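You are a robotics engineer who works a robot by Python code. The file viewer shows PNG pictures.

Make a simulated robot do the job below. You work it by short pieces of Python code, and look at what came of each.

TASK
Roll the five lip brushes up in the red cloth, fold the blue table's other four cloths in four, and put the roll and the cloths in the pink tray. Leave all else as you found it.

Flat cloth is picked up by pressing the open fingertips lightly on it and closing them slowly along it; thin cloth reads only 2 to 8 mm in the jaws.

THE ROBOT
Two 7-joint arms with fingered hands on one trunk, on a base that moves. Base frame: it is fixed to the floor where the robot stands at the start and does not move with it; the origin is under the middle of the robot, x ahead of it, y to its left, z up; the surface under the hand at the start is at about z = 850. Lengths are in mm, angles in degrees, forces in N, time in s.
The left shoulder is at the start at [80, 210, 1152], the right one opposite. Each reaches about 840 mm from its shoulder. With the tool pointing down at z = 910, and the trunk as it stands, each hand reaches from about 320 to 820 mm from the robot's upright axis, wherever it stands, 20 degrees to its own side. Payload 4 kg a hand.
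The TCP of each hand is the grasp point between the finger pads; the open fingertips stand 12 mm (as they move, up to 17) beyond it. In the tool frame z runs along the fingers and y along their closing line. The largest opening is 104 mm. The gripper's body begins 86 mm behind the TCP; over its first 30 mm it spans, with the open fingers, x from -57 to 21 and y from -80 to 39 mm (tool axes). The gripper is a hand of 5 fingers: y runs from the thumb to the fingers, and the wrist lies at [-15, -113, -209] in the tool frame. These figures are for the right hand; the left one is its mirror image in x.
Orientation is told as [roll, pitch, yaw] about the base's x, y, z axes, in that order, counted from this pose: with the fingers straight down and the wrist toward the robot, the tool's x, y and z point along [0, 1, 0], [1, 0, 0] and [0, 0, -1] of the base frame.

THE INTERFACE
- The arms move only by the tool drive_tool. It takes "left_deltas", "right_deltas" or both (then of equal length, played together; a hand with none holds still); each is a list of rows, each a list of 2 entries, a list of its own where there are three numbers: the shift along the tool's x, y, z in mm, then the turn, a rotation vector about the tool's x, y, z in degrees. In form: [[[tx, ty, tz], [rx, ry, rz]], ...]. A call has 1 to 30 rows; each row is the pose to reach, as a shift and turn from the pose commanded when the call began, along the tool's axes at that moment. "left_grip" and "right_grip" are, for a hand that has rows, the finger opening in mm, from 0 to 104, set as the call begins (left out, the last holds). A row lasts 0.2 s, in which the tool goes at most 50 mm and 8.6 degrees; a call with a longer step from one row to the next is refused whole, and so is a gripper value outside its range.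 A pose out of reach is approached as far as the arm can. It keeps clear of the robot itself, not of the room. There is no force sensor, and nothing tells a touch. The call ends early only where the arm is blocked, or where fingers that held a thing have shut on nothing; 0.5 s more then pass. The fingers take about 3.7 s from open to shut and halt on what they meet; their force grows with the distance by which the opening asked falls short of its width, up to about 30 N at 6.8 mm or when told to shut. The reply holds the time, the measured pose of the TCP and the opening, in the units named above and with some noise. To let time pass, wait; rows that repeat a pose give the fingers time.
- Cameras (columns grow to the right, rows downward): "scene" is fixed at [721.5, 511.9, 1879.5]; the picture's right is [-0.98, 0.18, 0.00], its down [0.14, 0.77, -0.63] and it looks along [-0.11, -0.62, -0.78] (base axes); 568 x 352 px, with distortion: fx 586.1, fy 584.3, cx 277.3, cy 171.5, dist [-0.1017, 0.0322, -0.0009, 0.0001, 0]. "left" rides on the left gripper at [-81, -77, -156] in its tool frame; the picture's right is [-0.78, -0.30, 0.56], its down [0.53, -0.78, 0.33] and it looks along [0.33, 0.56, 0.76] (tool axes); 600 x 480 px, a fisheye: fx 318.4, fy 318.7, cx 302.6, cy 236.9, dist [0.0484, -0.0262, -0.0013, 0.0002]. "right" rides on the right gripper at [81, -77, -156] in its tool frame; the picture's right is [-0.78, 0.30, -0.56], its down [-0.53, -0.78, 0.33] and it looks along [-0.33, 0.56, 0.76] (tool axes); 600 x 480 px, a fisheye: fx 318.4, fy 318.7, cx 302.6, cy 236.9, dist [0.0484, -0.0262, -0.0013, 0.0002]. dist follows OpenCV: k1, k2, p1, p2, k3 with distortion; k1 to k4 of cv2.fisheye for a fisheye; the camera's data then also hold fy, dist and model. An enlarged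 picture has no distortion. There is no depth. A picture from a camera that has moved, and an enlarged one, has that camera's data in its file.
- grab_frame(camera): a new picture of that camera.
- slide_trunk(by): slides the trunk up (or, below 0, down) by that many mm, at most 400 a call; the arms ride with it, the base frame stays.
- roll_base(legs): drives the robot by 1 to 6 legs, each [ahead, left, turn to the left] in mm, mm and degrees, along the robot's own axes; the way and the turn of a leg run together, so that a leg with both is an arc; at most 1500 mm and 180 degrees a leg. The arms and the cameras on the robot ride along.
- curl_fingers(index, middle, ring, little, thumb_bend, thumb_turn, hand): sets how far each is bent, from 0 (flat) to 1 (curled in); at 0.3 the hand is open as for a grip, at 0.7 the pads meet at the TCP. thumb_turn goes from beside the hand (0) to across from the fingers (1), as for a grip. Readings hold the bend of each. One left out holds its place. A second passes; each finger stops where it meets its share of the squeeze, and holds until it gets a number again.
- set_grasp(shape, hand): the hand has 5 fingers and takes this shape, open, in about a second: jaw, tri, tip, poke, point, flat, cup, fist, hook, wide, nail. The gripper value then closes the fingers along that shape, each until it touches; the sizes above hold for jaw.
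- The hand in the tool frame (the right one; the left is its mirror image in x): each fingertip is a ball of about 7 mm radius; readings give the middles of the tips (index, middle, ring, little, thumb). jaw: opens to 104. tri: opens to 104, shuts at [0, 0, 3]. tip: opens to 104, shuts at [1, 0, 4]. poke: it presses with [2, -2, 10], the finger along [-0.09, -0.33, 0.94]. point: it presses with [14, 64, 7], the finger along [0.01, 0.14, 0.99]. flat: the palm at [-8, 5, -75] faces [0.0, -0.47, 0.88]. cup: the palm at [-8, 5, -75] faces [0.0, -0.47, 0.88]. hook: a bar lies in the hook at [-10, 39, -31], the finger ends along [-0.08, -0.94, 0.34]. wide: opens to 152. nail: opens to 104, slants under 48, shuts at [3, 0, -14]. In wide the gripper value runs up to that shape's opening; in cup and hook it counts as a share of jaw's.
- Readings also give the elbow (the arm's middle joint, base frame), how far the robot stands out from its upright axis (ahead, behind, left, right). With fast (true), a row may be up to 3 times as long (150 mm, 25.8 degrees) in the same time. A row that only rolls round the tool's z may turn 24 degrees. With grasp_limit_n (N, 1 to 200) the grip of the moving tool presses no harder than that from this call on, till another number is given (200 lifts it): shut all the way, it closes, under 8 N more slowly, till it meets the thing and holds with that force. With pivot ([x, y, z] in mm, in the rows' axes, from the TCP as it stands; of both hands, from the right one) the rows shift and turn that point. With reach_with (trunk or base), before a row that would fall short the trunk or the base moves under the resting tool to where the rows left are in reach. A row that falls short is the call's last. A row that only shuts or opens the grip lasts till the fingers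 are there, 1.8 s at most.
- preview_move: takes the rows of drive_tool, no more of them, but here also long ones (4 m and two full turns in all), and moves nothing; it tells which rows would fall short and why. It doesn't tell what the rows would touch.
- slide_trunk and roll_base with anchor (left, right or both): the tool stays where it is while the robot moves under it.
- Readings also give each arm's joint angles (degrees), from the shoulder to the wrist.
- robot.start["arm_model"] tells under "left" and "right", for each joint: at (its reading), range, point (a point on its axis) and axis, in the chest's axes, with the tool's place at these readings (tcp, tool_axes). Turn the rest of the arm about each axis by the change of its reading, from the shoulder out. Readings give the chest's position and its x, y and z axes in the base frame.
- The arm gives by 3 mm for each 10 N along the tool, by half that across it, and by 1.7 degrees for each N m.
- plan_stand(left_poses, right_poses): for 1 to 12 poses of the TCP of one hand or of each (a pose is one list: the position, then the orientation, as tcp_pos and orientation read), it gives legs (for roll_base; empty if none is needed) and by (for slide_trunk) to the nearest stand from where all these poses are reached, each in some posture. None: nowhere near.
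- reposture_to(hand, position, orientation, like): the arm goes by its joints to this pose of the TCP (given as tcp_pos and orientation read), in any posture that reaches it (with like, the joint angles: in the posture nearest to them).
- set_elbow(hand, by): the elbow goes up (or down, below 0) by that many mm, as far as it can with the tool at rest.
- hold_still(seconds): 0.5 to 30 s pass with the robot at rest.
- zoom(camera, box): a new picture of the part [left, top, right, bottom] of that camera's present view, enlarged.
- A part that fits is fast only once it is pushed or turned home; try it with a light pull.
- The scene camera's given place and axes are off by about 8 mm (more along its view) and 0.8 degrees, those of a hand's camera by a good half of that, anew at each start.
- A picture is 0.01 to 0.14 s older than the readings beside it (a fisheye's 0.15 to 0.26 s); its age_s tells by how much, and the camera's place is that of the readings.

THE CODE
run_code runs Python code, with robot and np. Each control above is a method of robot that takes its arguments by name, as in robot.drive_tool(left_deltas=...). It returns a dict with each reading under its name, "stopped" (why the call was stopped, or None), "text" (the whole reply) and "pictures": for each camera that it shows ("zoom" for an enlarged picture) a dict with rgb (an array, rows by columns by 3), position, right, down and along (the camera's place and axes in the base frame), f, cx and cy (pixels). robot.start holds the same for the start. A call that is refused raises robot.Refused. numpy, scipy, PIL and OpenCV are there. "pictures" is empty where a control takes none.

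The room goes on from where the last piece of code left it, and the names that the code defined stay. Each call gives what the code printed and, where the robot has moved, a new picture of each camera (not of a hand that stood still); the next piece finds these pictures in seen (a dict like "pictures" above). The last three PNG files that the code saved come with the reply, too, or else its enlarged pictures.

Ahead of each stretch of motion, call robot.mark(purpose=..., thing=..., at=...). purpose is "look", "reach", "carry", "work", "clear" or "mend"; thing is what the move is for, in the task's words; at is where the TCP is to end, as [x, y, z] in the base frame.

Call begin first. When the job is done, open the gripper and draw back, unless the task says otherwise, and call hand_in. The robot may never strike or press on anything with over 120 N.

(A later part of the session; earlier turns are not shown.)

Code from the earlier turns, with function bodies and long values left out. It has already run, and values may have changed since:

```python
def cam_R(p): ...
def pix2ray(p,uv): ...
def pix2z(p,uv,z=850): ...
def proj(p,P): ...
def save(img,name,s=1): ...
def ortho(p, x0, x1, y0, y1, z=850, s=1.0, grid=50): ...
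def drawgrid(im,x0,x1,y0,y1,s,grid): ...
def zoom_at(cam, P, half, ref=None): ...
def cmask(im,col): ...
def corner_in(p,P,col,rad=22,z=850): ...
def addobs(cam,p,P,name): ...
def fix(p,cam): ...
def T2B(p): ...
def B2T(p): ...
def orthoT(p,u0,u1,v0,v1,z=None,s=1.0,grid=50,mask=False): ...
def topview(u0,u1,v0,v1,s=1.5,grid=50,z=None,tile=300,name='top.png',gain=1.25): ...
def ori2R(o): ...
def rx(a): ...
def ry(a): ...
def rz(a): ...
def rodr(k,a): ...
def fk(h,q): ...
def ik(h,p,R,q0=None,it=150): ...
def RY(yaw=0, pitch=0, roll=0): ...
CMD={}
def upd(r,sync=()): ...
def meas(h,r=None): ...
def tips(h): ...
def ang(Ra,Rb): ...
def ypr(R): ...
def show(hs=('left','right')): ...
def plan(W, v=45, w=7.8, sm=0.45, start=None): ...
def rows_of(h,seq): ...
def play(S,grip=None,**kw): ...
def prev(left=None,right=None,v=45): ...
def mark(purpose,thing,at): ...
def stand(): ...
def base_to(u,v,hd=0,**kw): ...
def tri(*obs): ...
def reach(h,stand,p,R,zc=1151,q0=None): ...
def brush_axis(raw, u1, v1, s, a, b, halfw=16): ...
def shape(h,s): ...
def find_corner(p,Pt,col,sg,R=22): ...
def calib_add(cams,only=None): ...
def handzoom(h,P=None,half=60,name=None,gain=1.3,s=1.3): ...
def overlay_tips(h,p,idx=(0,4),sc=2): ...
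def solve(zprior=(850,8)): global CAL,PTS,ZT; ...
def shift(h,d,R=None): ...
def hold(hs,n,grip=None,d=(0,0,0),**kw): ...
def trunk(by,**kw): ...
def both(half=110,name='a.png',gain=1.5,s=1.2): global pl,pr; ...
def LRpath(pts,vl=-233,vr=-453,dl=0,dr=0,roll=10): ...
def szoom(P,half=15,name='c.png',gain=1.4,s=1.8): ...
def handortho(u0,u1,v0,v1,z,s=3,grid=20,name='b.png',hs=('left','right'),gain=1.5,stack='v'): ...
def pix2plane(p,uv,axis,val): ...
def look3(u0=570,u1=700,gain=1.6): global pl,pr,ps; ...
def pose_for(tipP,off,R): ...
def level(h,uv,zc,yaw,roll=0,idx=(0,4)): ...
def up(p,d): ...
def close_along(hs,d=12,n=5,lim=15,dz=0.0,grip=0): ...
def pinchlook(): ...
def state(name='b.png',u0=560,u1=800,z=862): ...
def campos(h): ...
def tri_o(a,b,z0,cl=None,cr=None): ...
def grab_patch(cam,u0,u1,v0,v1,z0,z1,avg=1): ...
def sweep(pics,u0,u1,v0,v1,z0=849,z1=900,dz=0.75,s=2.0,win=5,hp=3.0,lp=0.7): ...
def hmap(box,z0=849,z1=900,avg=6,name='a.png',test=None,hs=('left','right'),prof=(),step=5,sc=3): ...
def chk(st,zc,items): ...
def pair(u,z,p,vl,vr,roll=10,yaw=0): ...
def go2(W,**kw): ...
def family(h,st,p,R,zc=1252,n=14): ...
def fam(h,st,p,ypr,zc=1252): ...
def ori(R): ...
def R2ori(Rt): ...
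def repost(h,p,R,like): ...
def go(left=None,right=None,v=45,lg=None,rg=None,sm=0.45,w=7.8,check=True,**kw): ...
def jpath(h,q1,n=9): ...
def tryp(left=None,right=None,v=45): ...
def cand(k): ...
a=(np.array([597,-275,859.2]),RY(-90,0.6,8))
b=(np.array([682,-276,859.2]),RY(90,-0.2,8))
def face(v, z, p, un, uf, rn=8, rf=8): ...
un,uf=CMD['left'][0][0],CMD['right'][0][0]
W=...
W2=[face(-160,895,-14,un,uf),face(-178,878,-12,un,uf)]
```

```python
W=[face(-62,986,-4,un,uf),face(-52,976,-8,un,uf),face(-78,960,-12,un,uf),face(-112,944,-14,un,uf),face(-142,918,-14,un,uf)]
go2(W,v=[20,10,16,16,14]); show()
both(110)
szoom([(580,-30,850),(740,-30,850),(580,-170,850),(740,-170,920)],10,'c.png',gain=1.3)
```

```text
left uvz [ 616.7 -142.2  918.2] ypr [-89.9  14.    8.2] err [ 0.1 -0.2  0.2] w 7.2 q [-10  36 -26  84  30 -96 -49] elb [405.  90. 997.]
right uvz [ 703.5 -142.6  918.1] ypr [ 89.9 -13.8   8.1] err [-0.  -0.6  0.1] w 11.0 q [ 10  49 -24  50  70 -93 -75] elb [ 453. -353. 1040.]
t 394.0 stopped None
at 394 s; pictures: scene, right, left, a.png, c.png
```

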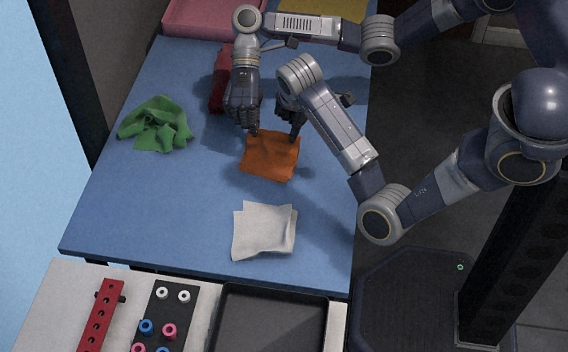

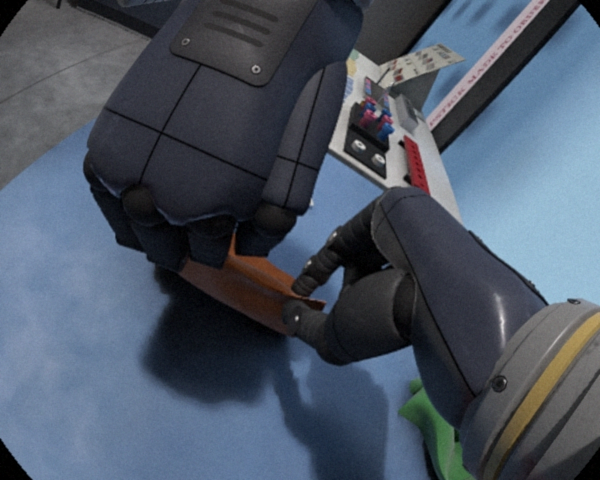

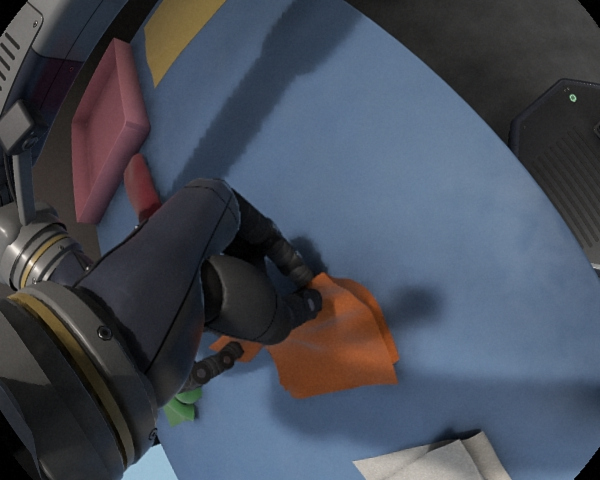

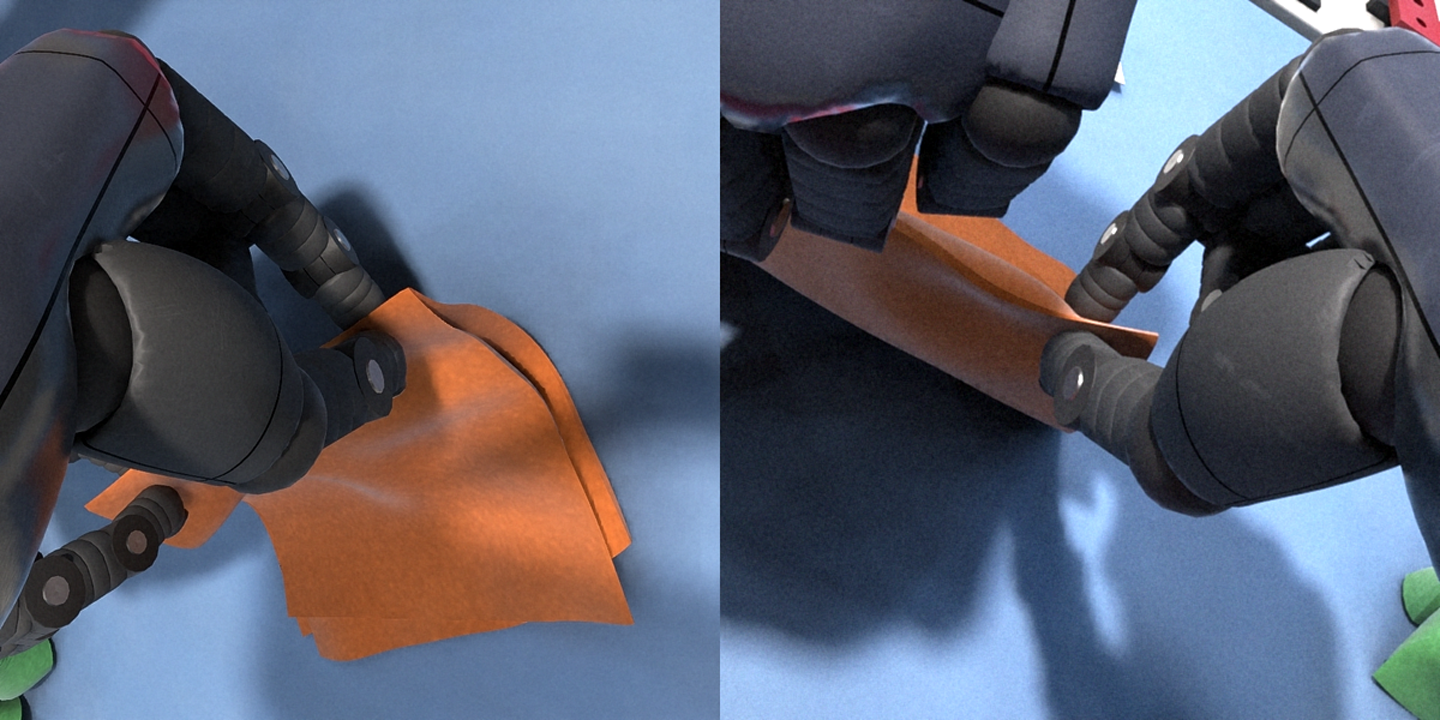

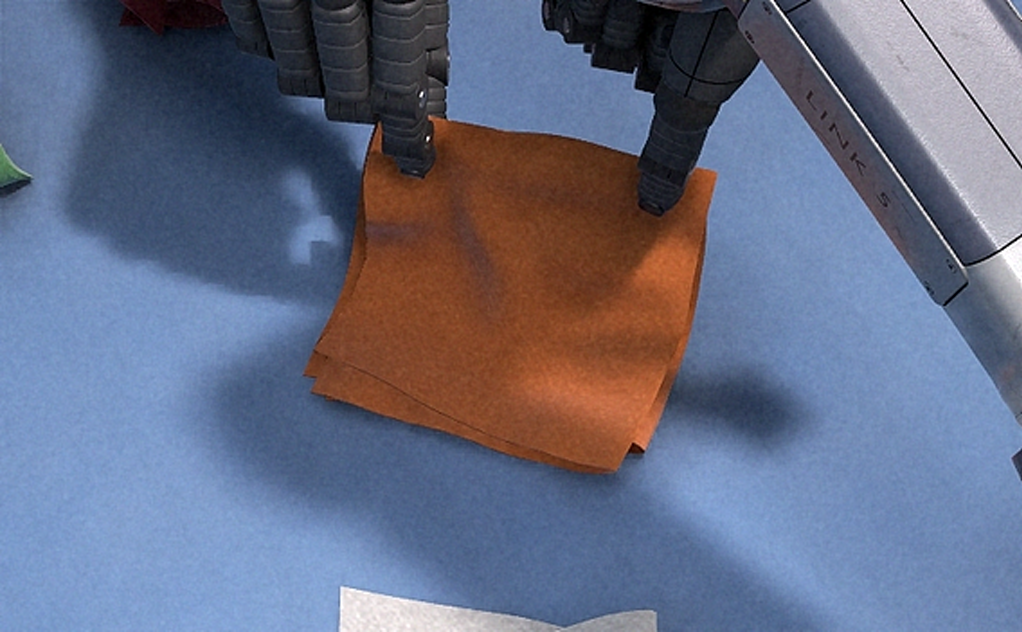

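```python
go2([face(-166,894,-14,un,uf),face(-184,876,-12,un,uf)],v=[14,10])
mark('clear','orange cloth',(703,-205,900))
hold(['left','right'],4,32,d=(0,-12,5),grasp_limit_n=200)
go([shift('left',(0,-8,30)),((620,-190,960),RY(-75,5,4))],[shift('right',(0,-8,30)),((710,-270,965),RY(70,-8,6))],v=[12,25]); show()
handortho(580,750,-220,-40,858,s=3.5,grid=20,name='b.png',stack='h',gain=1.3)
szoom([(580,-30,850),(740,-30,850),(580,-210,850),(740,-210,880)],10,'c.png',gain=1.3)
```

```text
left uvz [ 619.6 -189.7  960.4] ypr [-75.    5.2   4.1] err [-0.4  0.3  0.4] w 32.1 q [-16  39 -22  86  30 -92 -30] elb [ 413.   69. 1006.]
right uvz [ 710.  -269.8  965.5] ypr [69.9 -8.3  6.1] err [0.  0.2 0.5] w 32.5 q [ 26  46 -23  69  63 -98 -60] elb [ 420. -406. 1029.]
t 398.9 stopped None
at 399 s; pictures: scene, right, left, b.png, c.png
```

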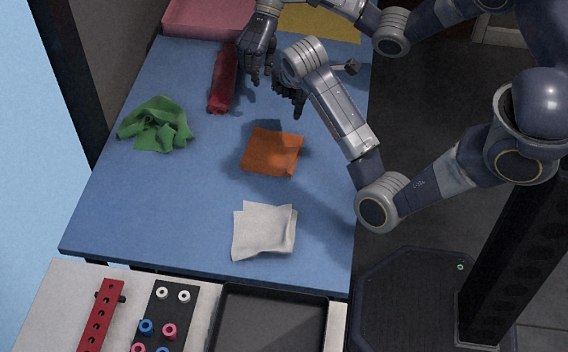

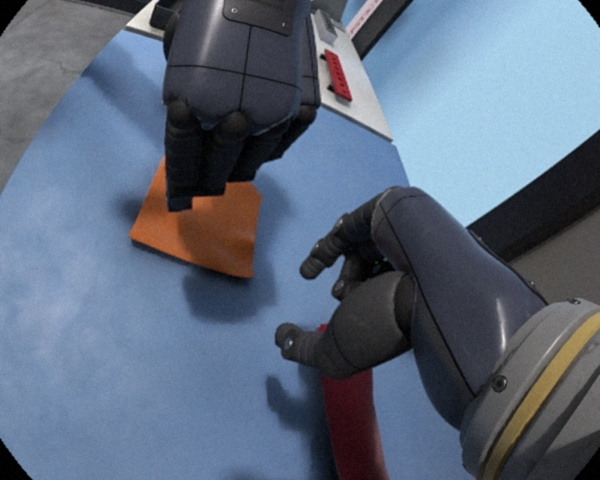

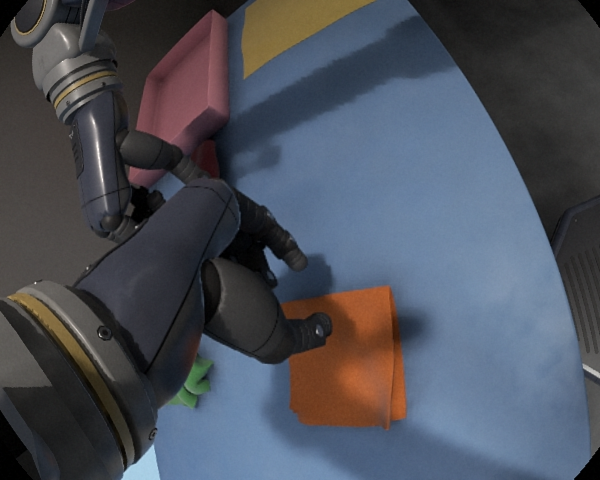

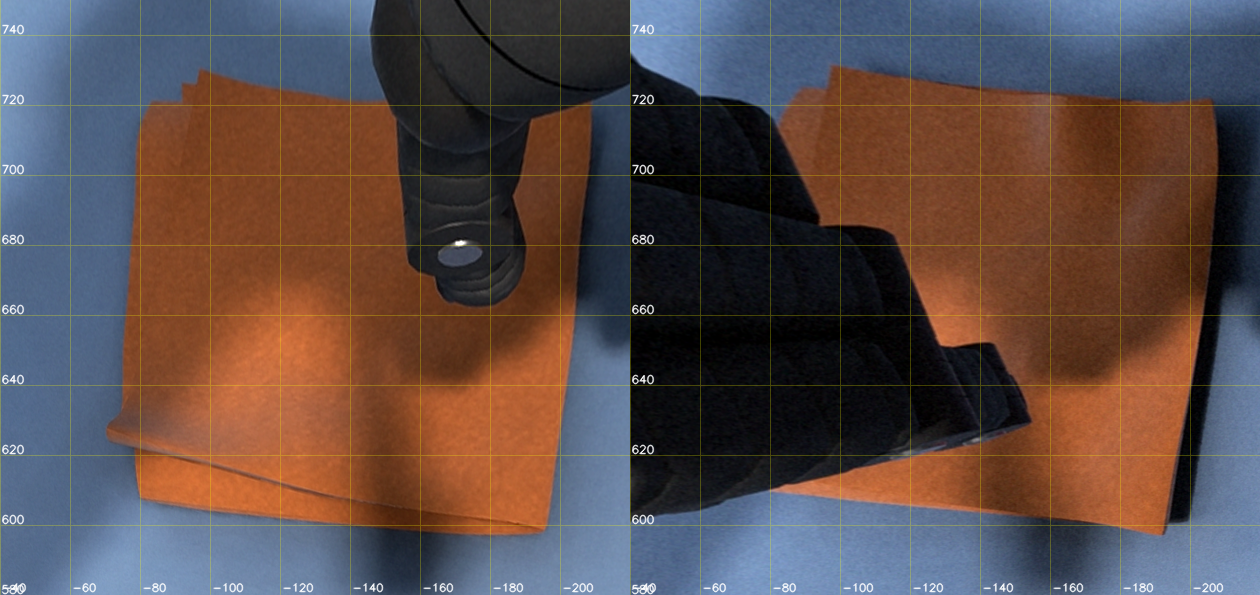

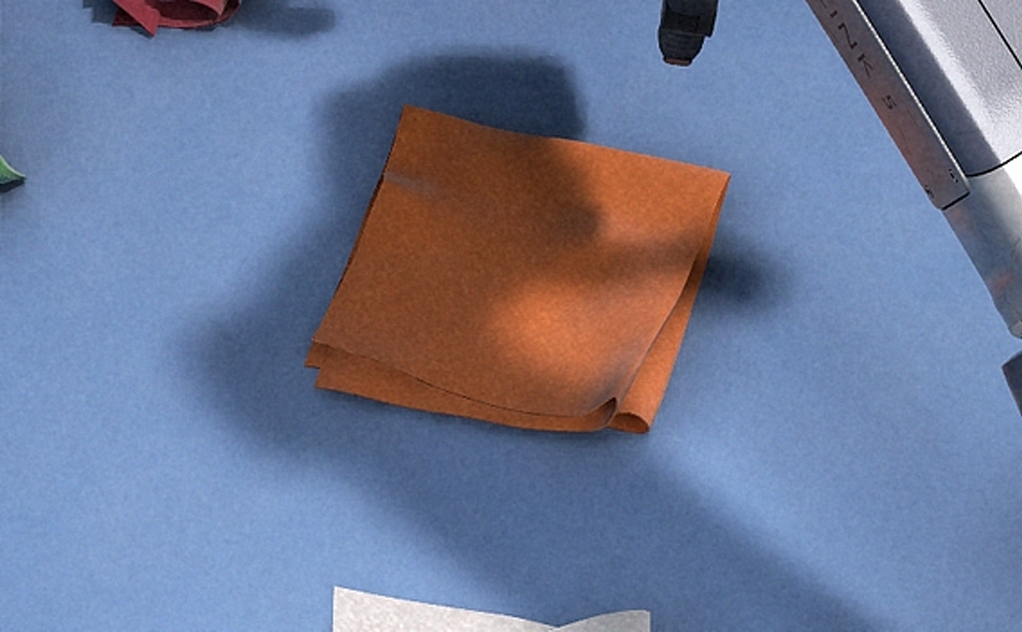

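```python
mark('reach','corner of the green cloth',(958,-116,955))
base_to(262,-185,0); show()
L=[((830,-190,975),RY(-38,0,-2)),((950,-112,965),RY(0,0,-6))]
R=[((835,-352,975),RY(48,-6,6)),((860,-345,975),RY(25,-5,6))]
go(L,R,v=[38,34]); show()
handzoom('left',[(840,-90,850),(1045,-90,850),(840,-300,850),(1045,-300,880)],2,'a.png',gain=1.5,s=1.8)
handzoom('right',[(840,-90,850),(1045,-90,850),(840,-300,850),(1045,-300,880)],2,'b.png',gain=1.5,s=1.8)
```

```text
stand (np.float64(264.3), np.float64(-187.8), -0.4) None
left uvz [ 719.6 -276.9  960.3] ypr [-75.4   5.2   4.1] err [0. 0. 0.] w 32.1 q [-16  39 -22  86  30 -92 -31] elb [ 515.  -17. 1006.]
right uvz [ 809.6 -357.1  965.5] ypr [69.8 -8.3  6. ] err [0. 0. 0.] w 32.5 q [ 26  46 -23  69  63 -98 -60] elb [ 520. -492. 1029.]
t 400.8 stopped None
left uvz [ 950.4 -110.6  965.2] ypr [ 0.3 -0.1 -6.1] err [0.4 1.4 0.2] w 32.1 q [ -8  52  -7  58   2 -73  17] elb [ 567.   -3. 1051.]
right uvz [ 859.9 -344.8  975.3] ypr [25.  -5.2  6. ] err [-0.1  0.2  0.3] w 32.5 q [ 20  40 -23  84  34 -81 -14] elb [ 503. -465. 1007.]
t 403.5 stopped None
at 404 s; pictures: scene, right, left, a.png, b.png
```

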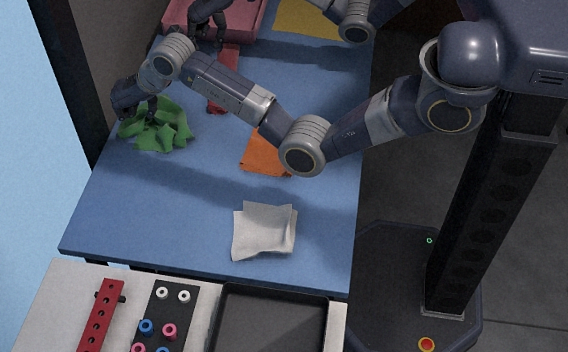

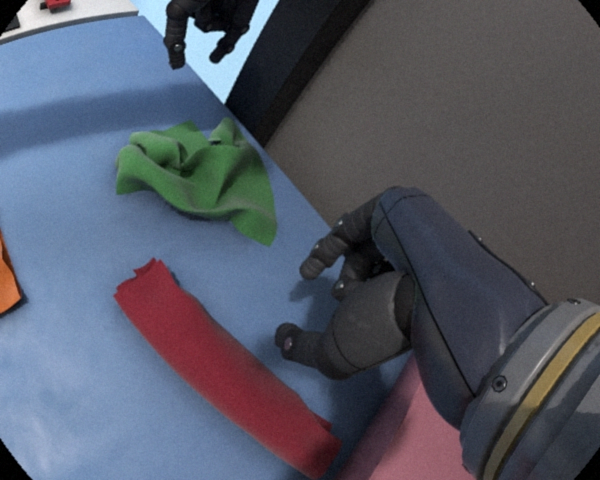

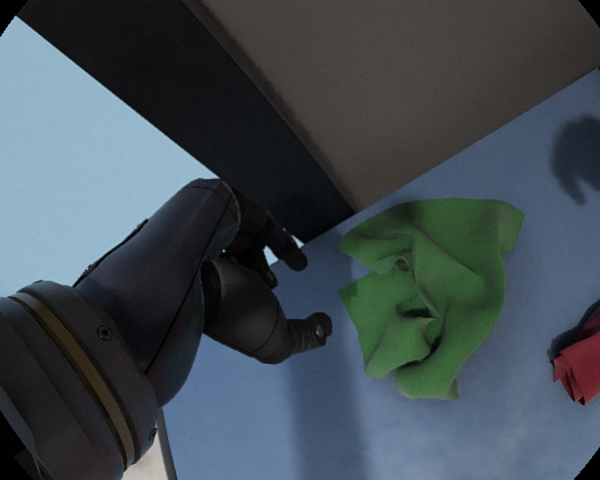

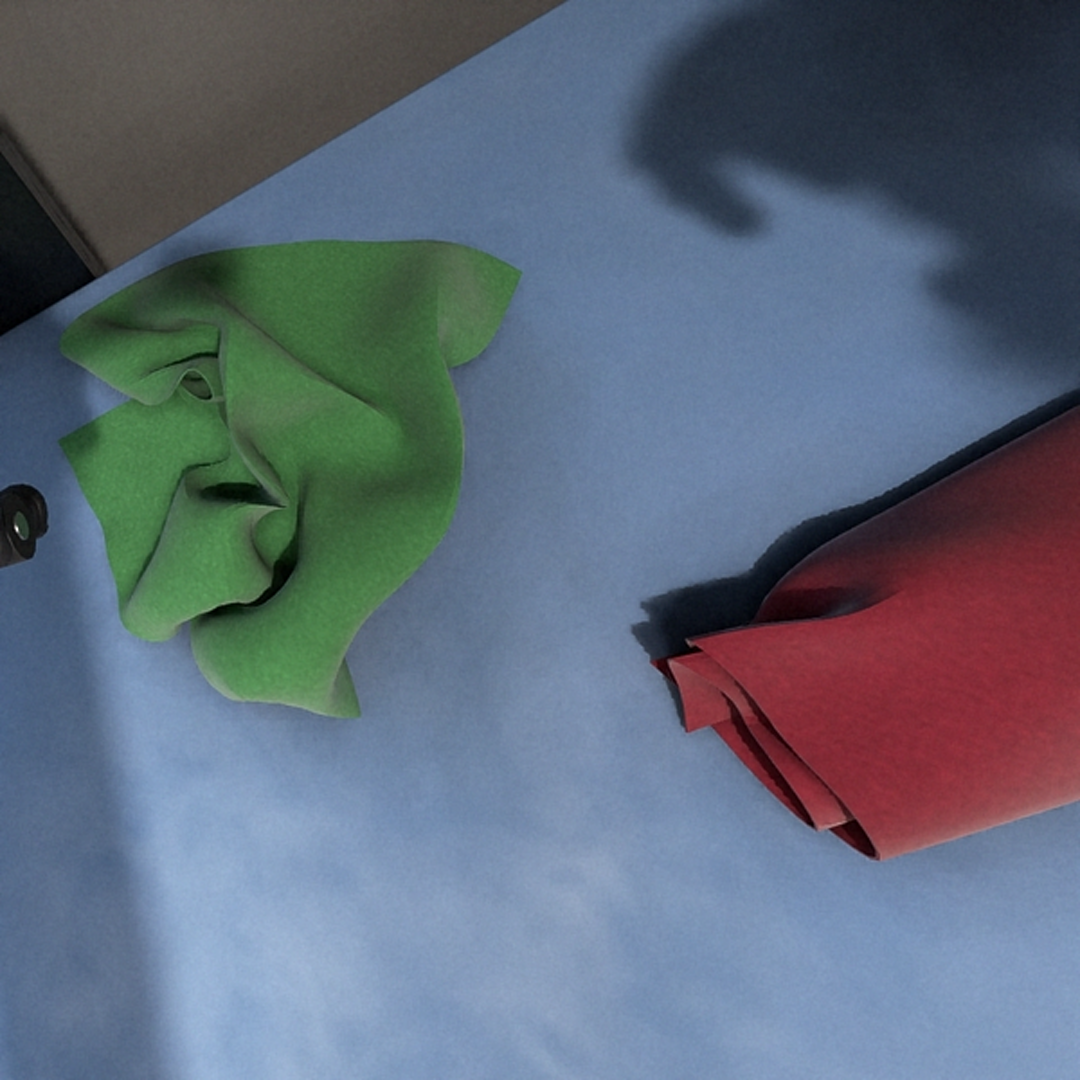

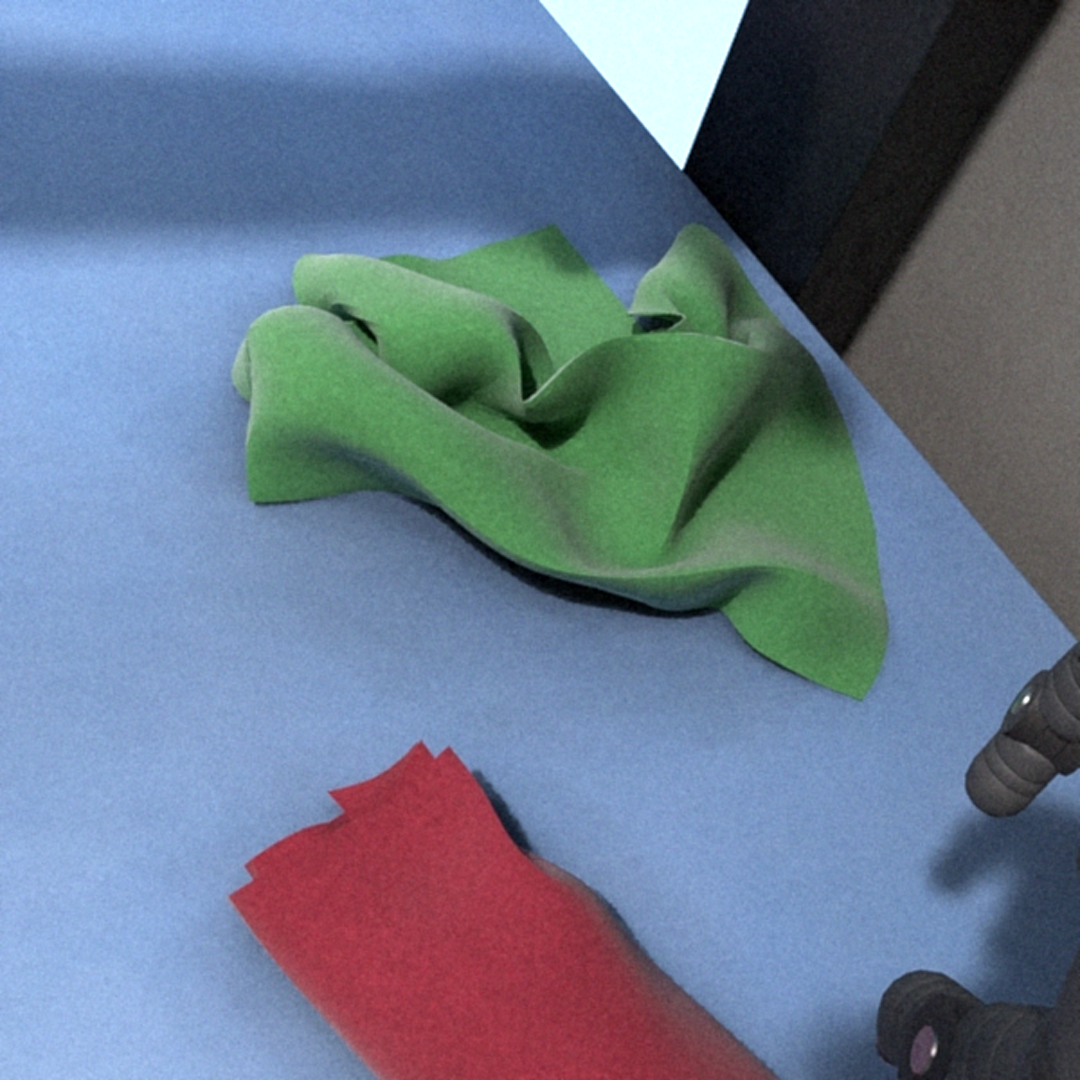

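```python
zs,V=hmap((830,1050,-315,-90),z0=849,z1=905,avg=4,name='a.png',sc=1.5,test=(920,980,-260,-200))
handzoom('right',[(925,-240,850),(1010,-240,850),(925,-305,850),(1010,-305,880)],2,'b.png',gain=1.5)
handzoom('left',[(840,-110,850),(920,-110,850),(840,-220,850),(920,-220,880)],2,'c.png',gain=1.6)
```

```text
epi 1.0 [0.33, 0.33, 0.35, 0.36, 0.37, 0.38, 0.39, 0.37, 0.36]
at 404 s; pictures: a.png, b.png, c.png
```

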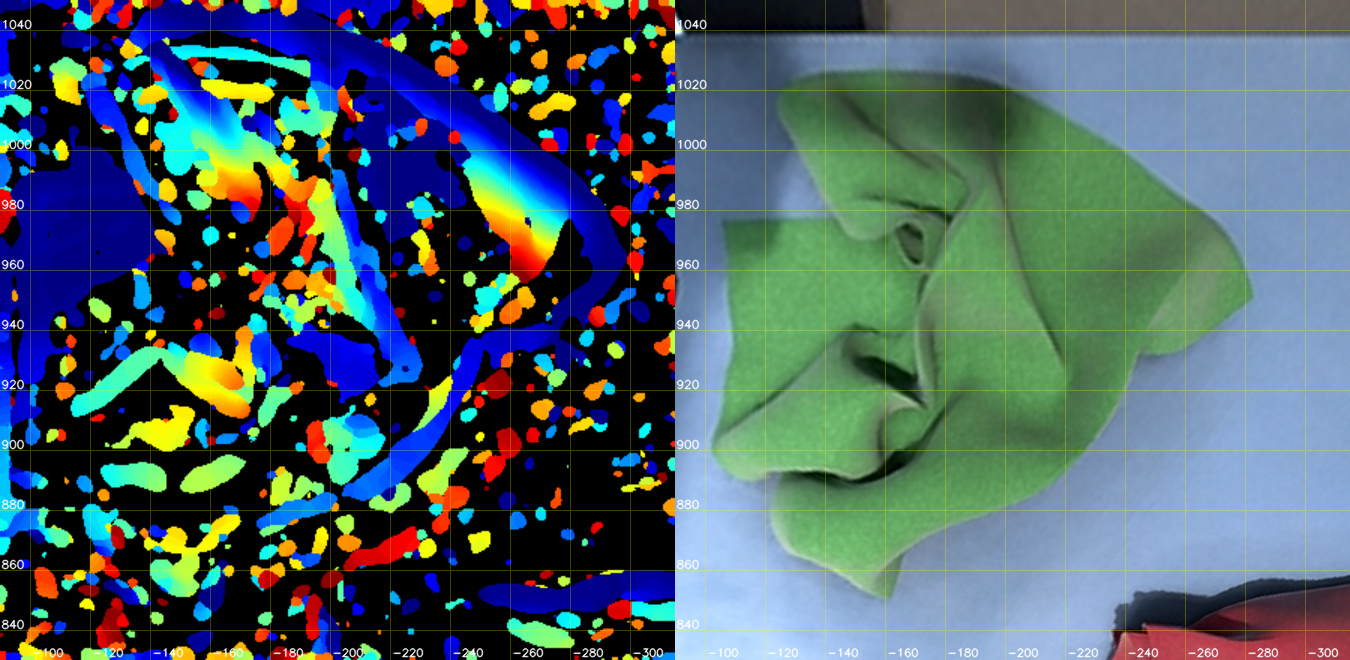

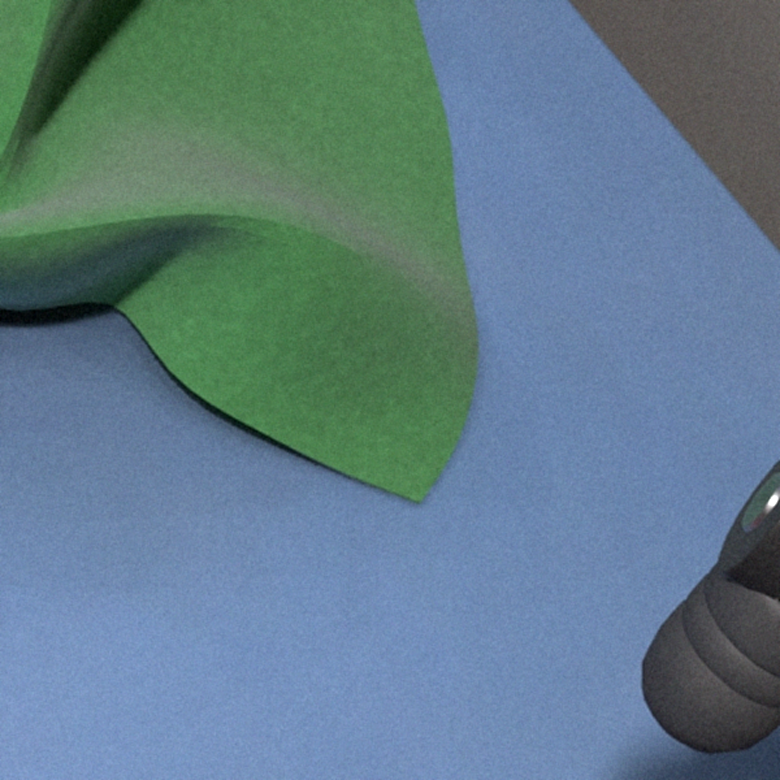

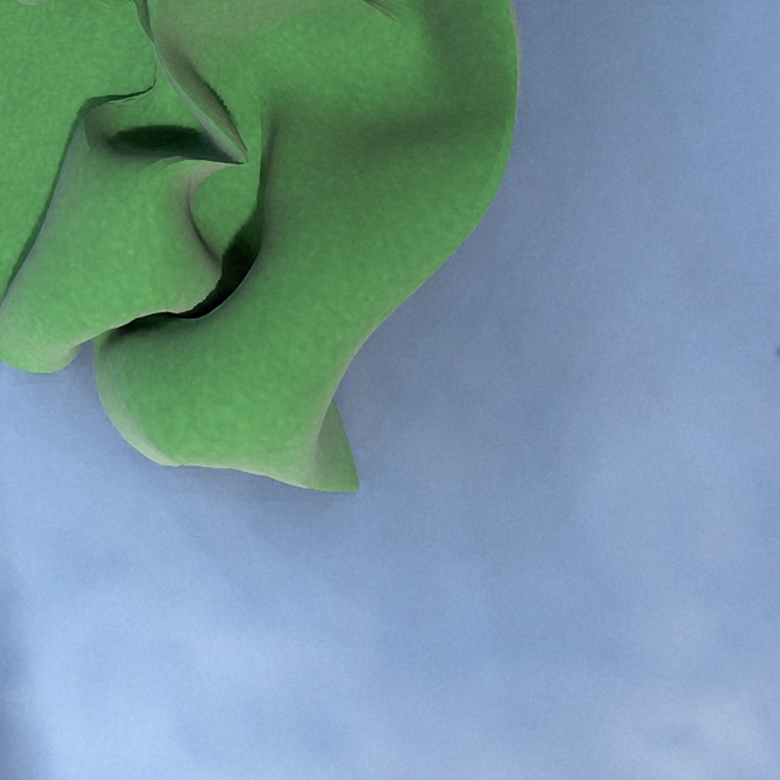

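```python
handortho(915,1035,-315,-215,852,s=6,grid=10,name='a.png',stack='h',gain=1.4)
handortho(835,925,-225,-105,852,s=5.5,grid=10,name='b.png',stack='h',gain=1.4)
handortho(835,925,-225,-105,872,s=5.5,grid=10,name='c.png',stack='h',gain=1.4)
```

```text
at 404 s; pictures: a.png, b.png, c.png
```

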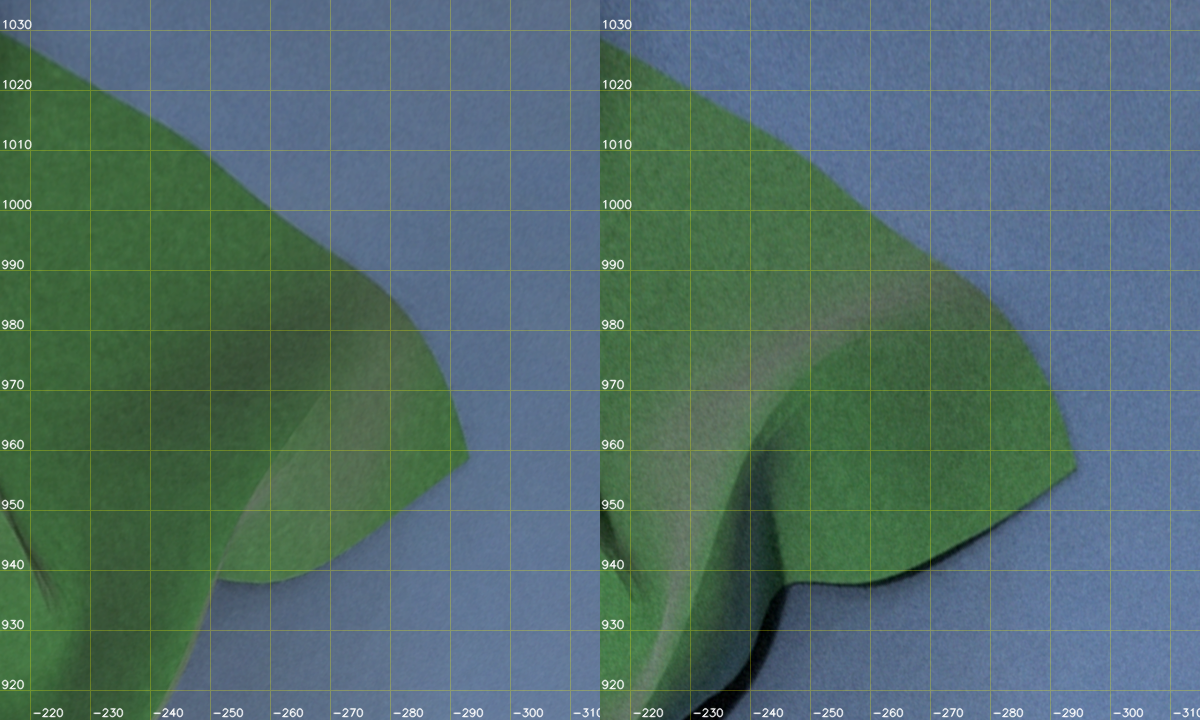

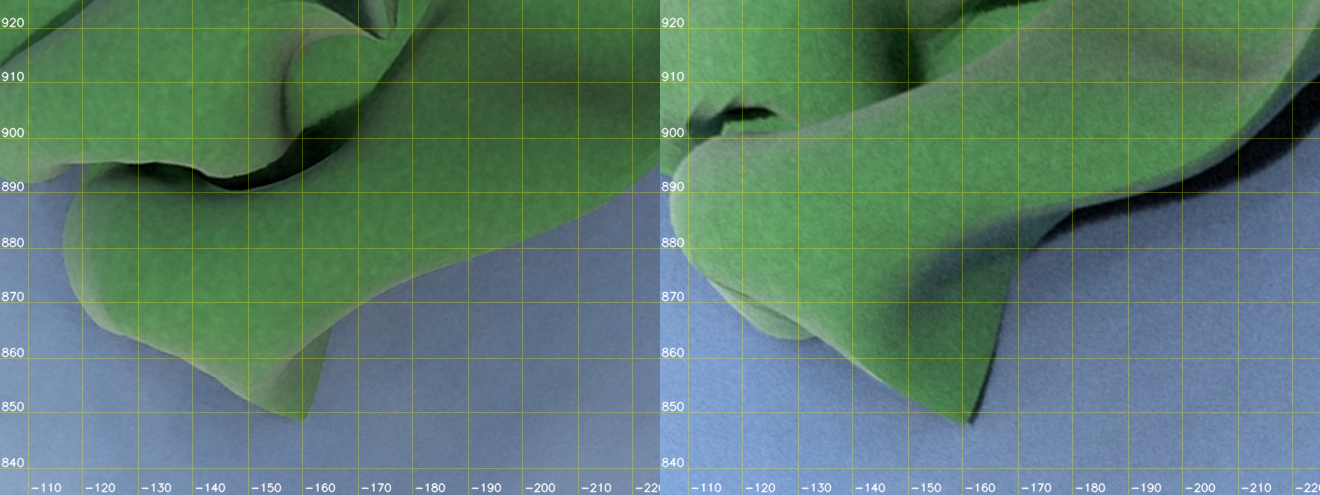

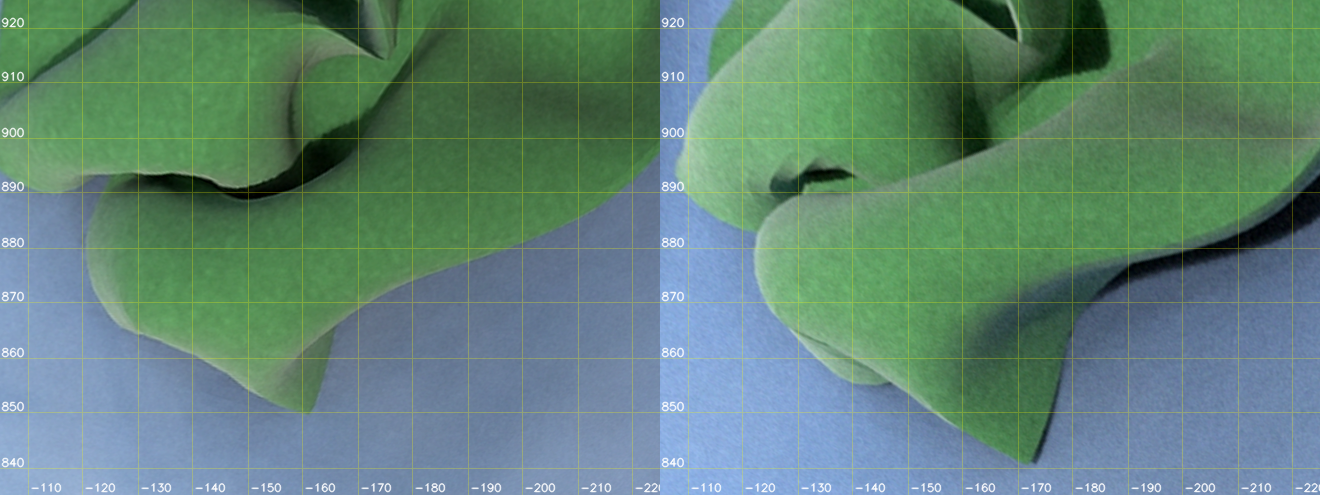

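```python
b=(np.array([973.5,-264,858.9]),RY(38,-0.5,-8))
L=[((880,-80,965),RY(-8,0,-8)),((850,-68,965),RY(-12,0,-8)),((846,-66,965),RY(-12,0,-8))]
R=[up(b,[-8,-6,45]),up(b,9),b]
print(tryp(L+L[-1:],R+[up(b,[10,8,0])]))
mark('reach','corner of the green cloth',b[0])
go(L,R,v=[34,14,4],rg=28,grasp_limit_n=5); show(); print(tips('right')[[0,4]].round(1))
close_along(['right'],d=9,n=5,lim=10,dz=0.3); show(['right']); print(tips('right')[[0,4]].round(1))
handzoom('right',[(940,-240,850),(1010,-240,850),(940,-300,850),(1010,-300,880)],2,'b.png',gain=1.5)
handzoom('left',[(940,-220,850),(1010,-220,850),(940,-300,850),(1010,-300,880)],2,'a.png',gain=1.5)
```

```text
(6, 'every row is in reach')
left uvz [845.6 -65.7 964.6] ypr [-11.8  -0.1  -8. ] err [-0.4  0.3 -0.4] w 32.1 q [  0  35  -5  88  13 -86   0] elb [500.  28. 993.]
right uvz [ 974.6 -262.1  862.6] ypr [38.  -0.6 -8.1] err [1.1 1.9 3.7] w 29.4 q [  0  57 -28  33  34 -49 -30] elb [ 582. -404. 1071.]
t 406.9 stopped None
[[ 991.1 -249.6  858.2]
 [ 957.2 -275.8  861.3]]
right uvz [ 981.7 -256.9  863.3] ypr [38.  -0.4 -8.2] err [1.1 1.5 4.1] w 0.0 q [ -2  59 -27  28  34 -48 -31] elb [ 590. -396. 1081.]
t 408.6 stopped None
[[ 986.7 -253.   858.4]
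 [ 975.2 -263.5  859.4]]
at 409 s; pictures: scene, right, left, b.png, a.png
```

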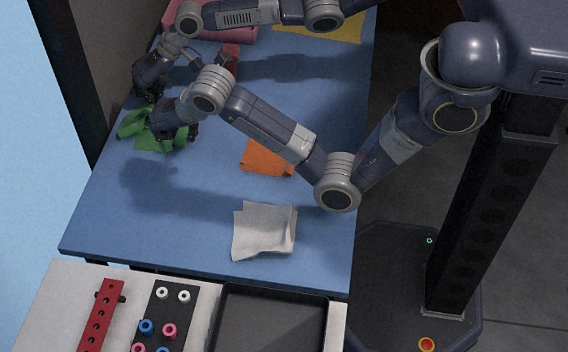

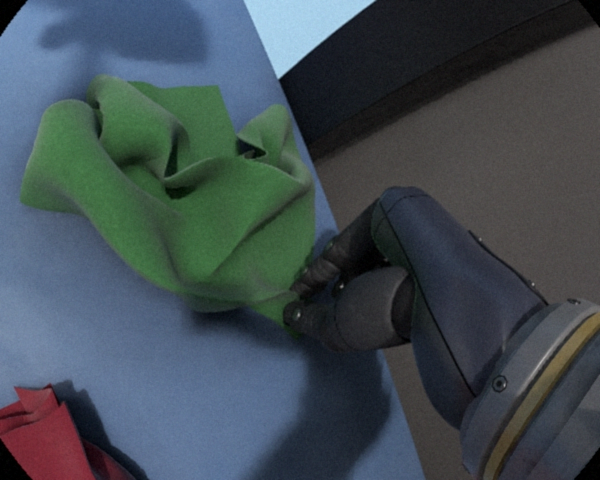

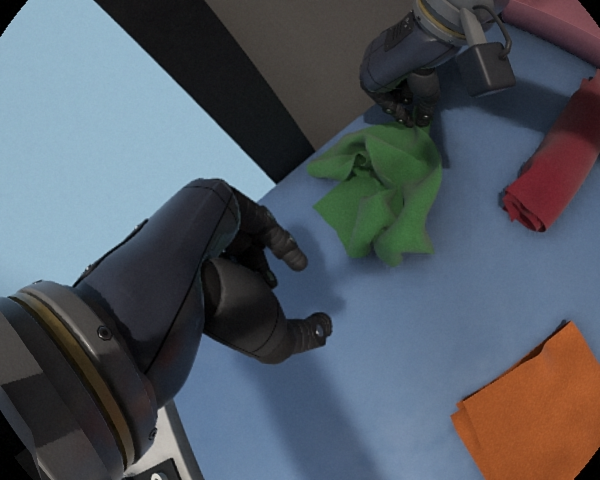

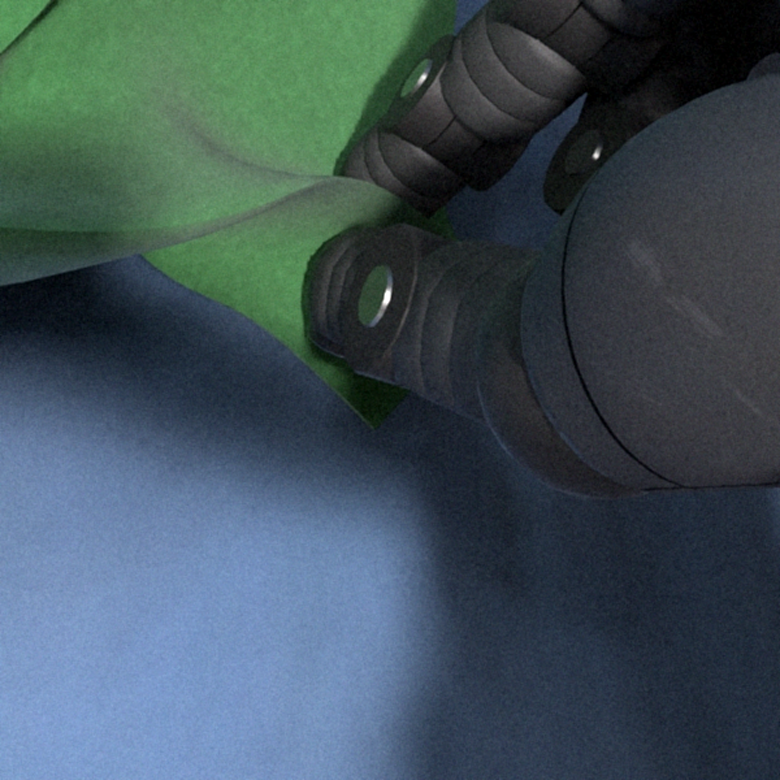

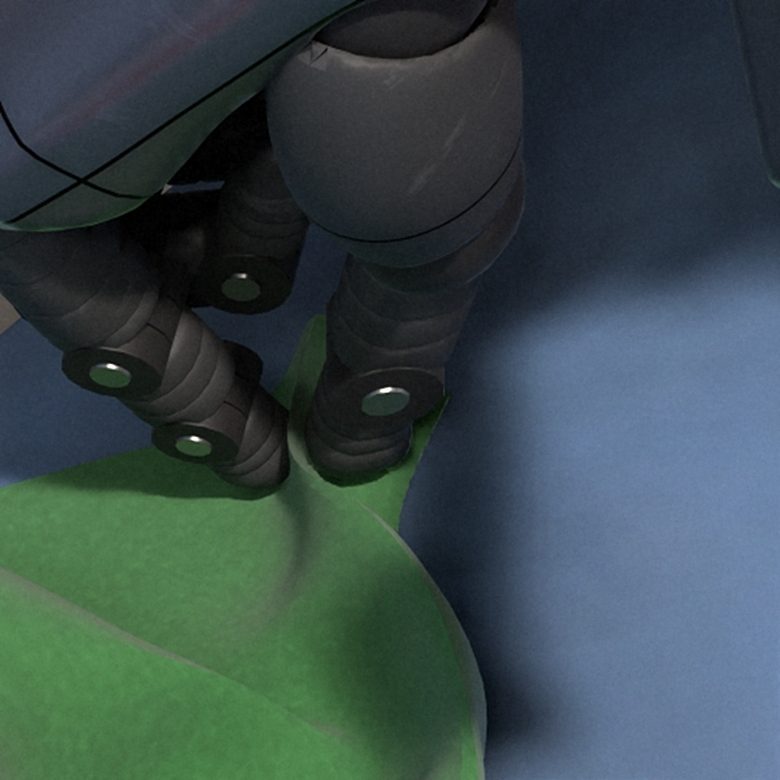

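```python
mark('work','spread the green cloth',(940,-368,892))
R=[shift('right',(-2,-6,16)),((962,-315,892),RY(28,-3,-2)),((942,-368,892),RY(18,-3,5))]
L=[((843,-72,965),RY(-10,0,-8)),((835,-100,962),RY(-5,0,-8)),((828,-125,958),RY(0,0,-8))]
go(L,R,v=[14,22,18]); show()
handzoom('left',[(830,-100,850),(1045,-100,850),(830,-340,850),(1000,-380,880)],2,'a.png',gain=1.5,s=1.6)
handzoom('right',[(830,-100,850),(1045,-100,850),(830,-300,850),(1000,-340,880)],2,'b.png',gain=1.5,s=1.6)
handortho(820,940,-240,-100,853,s=4.5,grid=10,name='c.png',stack='h',gain=1.4)
```

```text
left uvz [ 828.  -124.7  957.6] ypr [ 0.2 -0.1 -8. ] err [-0.   0.3 -0.4] w 32.1 q [-10  32  -9  91  -1 -85  22] elb [485.   5. 985.]
right uvz [ 942.  -367.7  891.8] ypr [18. -3.  5.] err [-0.   0.3 -0.2] w 0.0 q [ 16  47 -24  54  33 -61 -16] elb [ 537. -459. 1032.]
t 411.4 stopped None
at 411 s; pictures: scene, right, left, a.png, b.png, c.png
```

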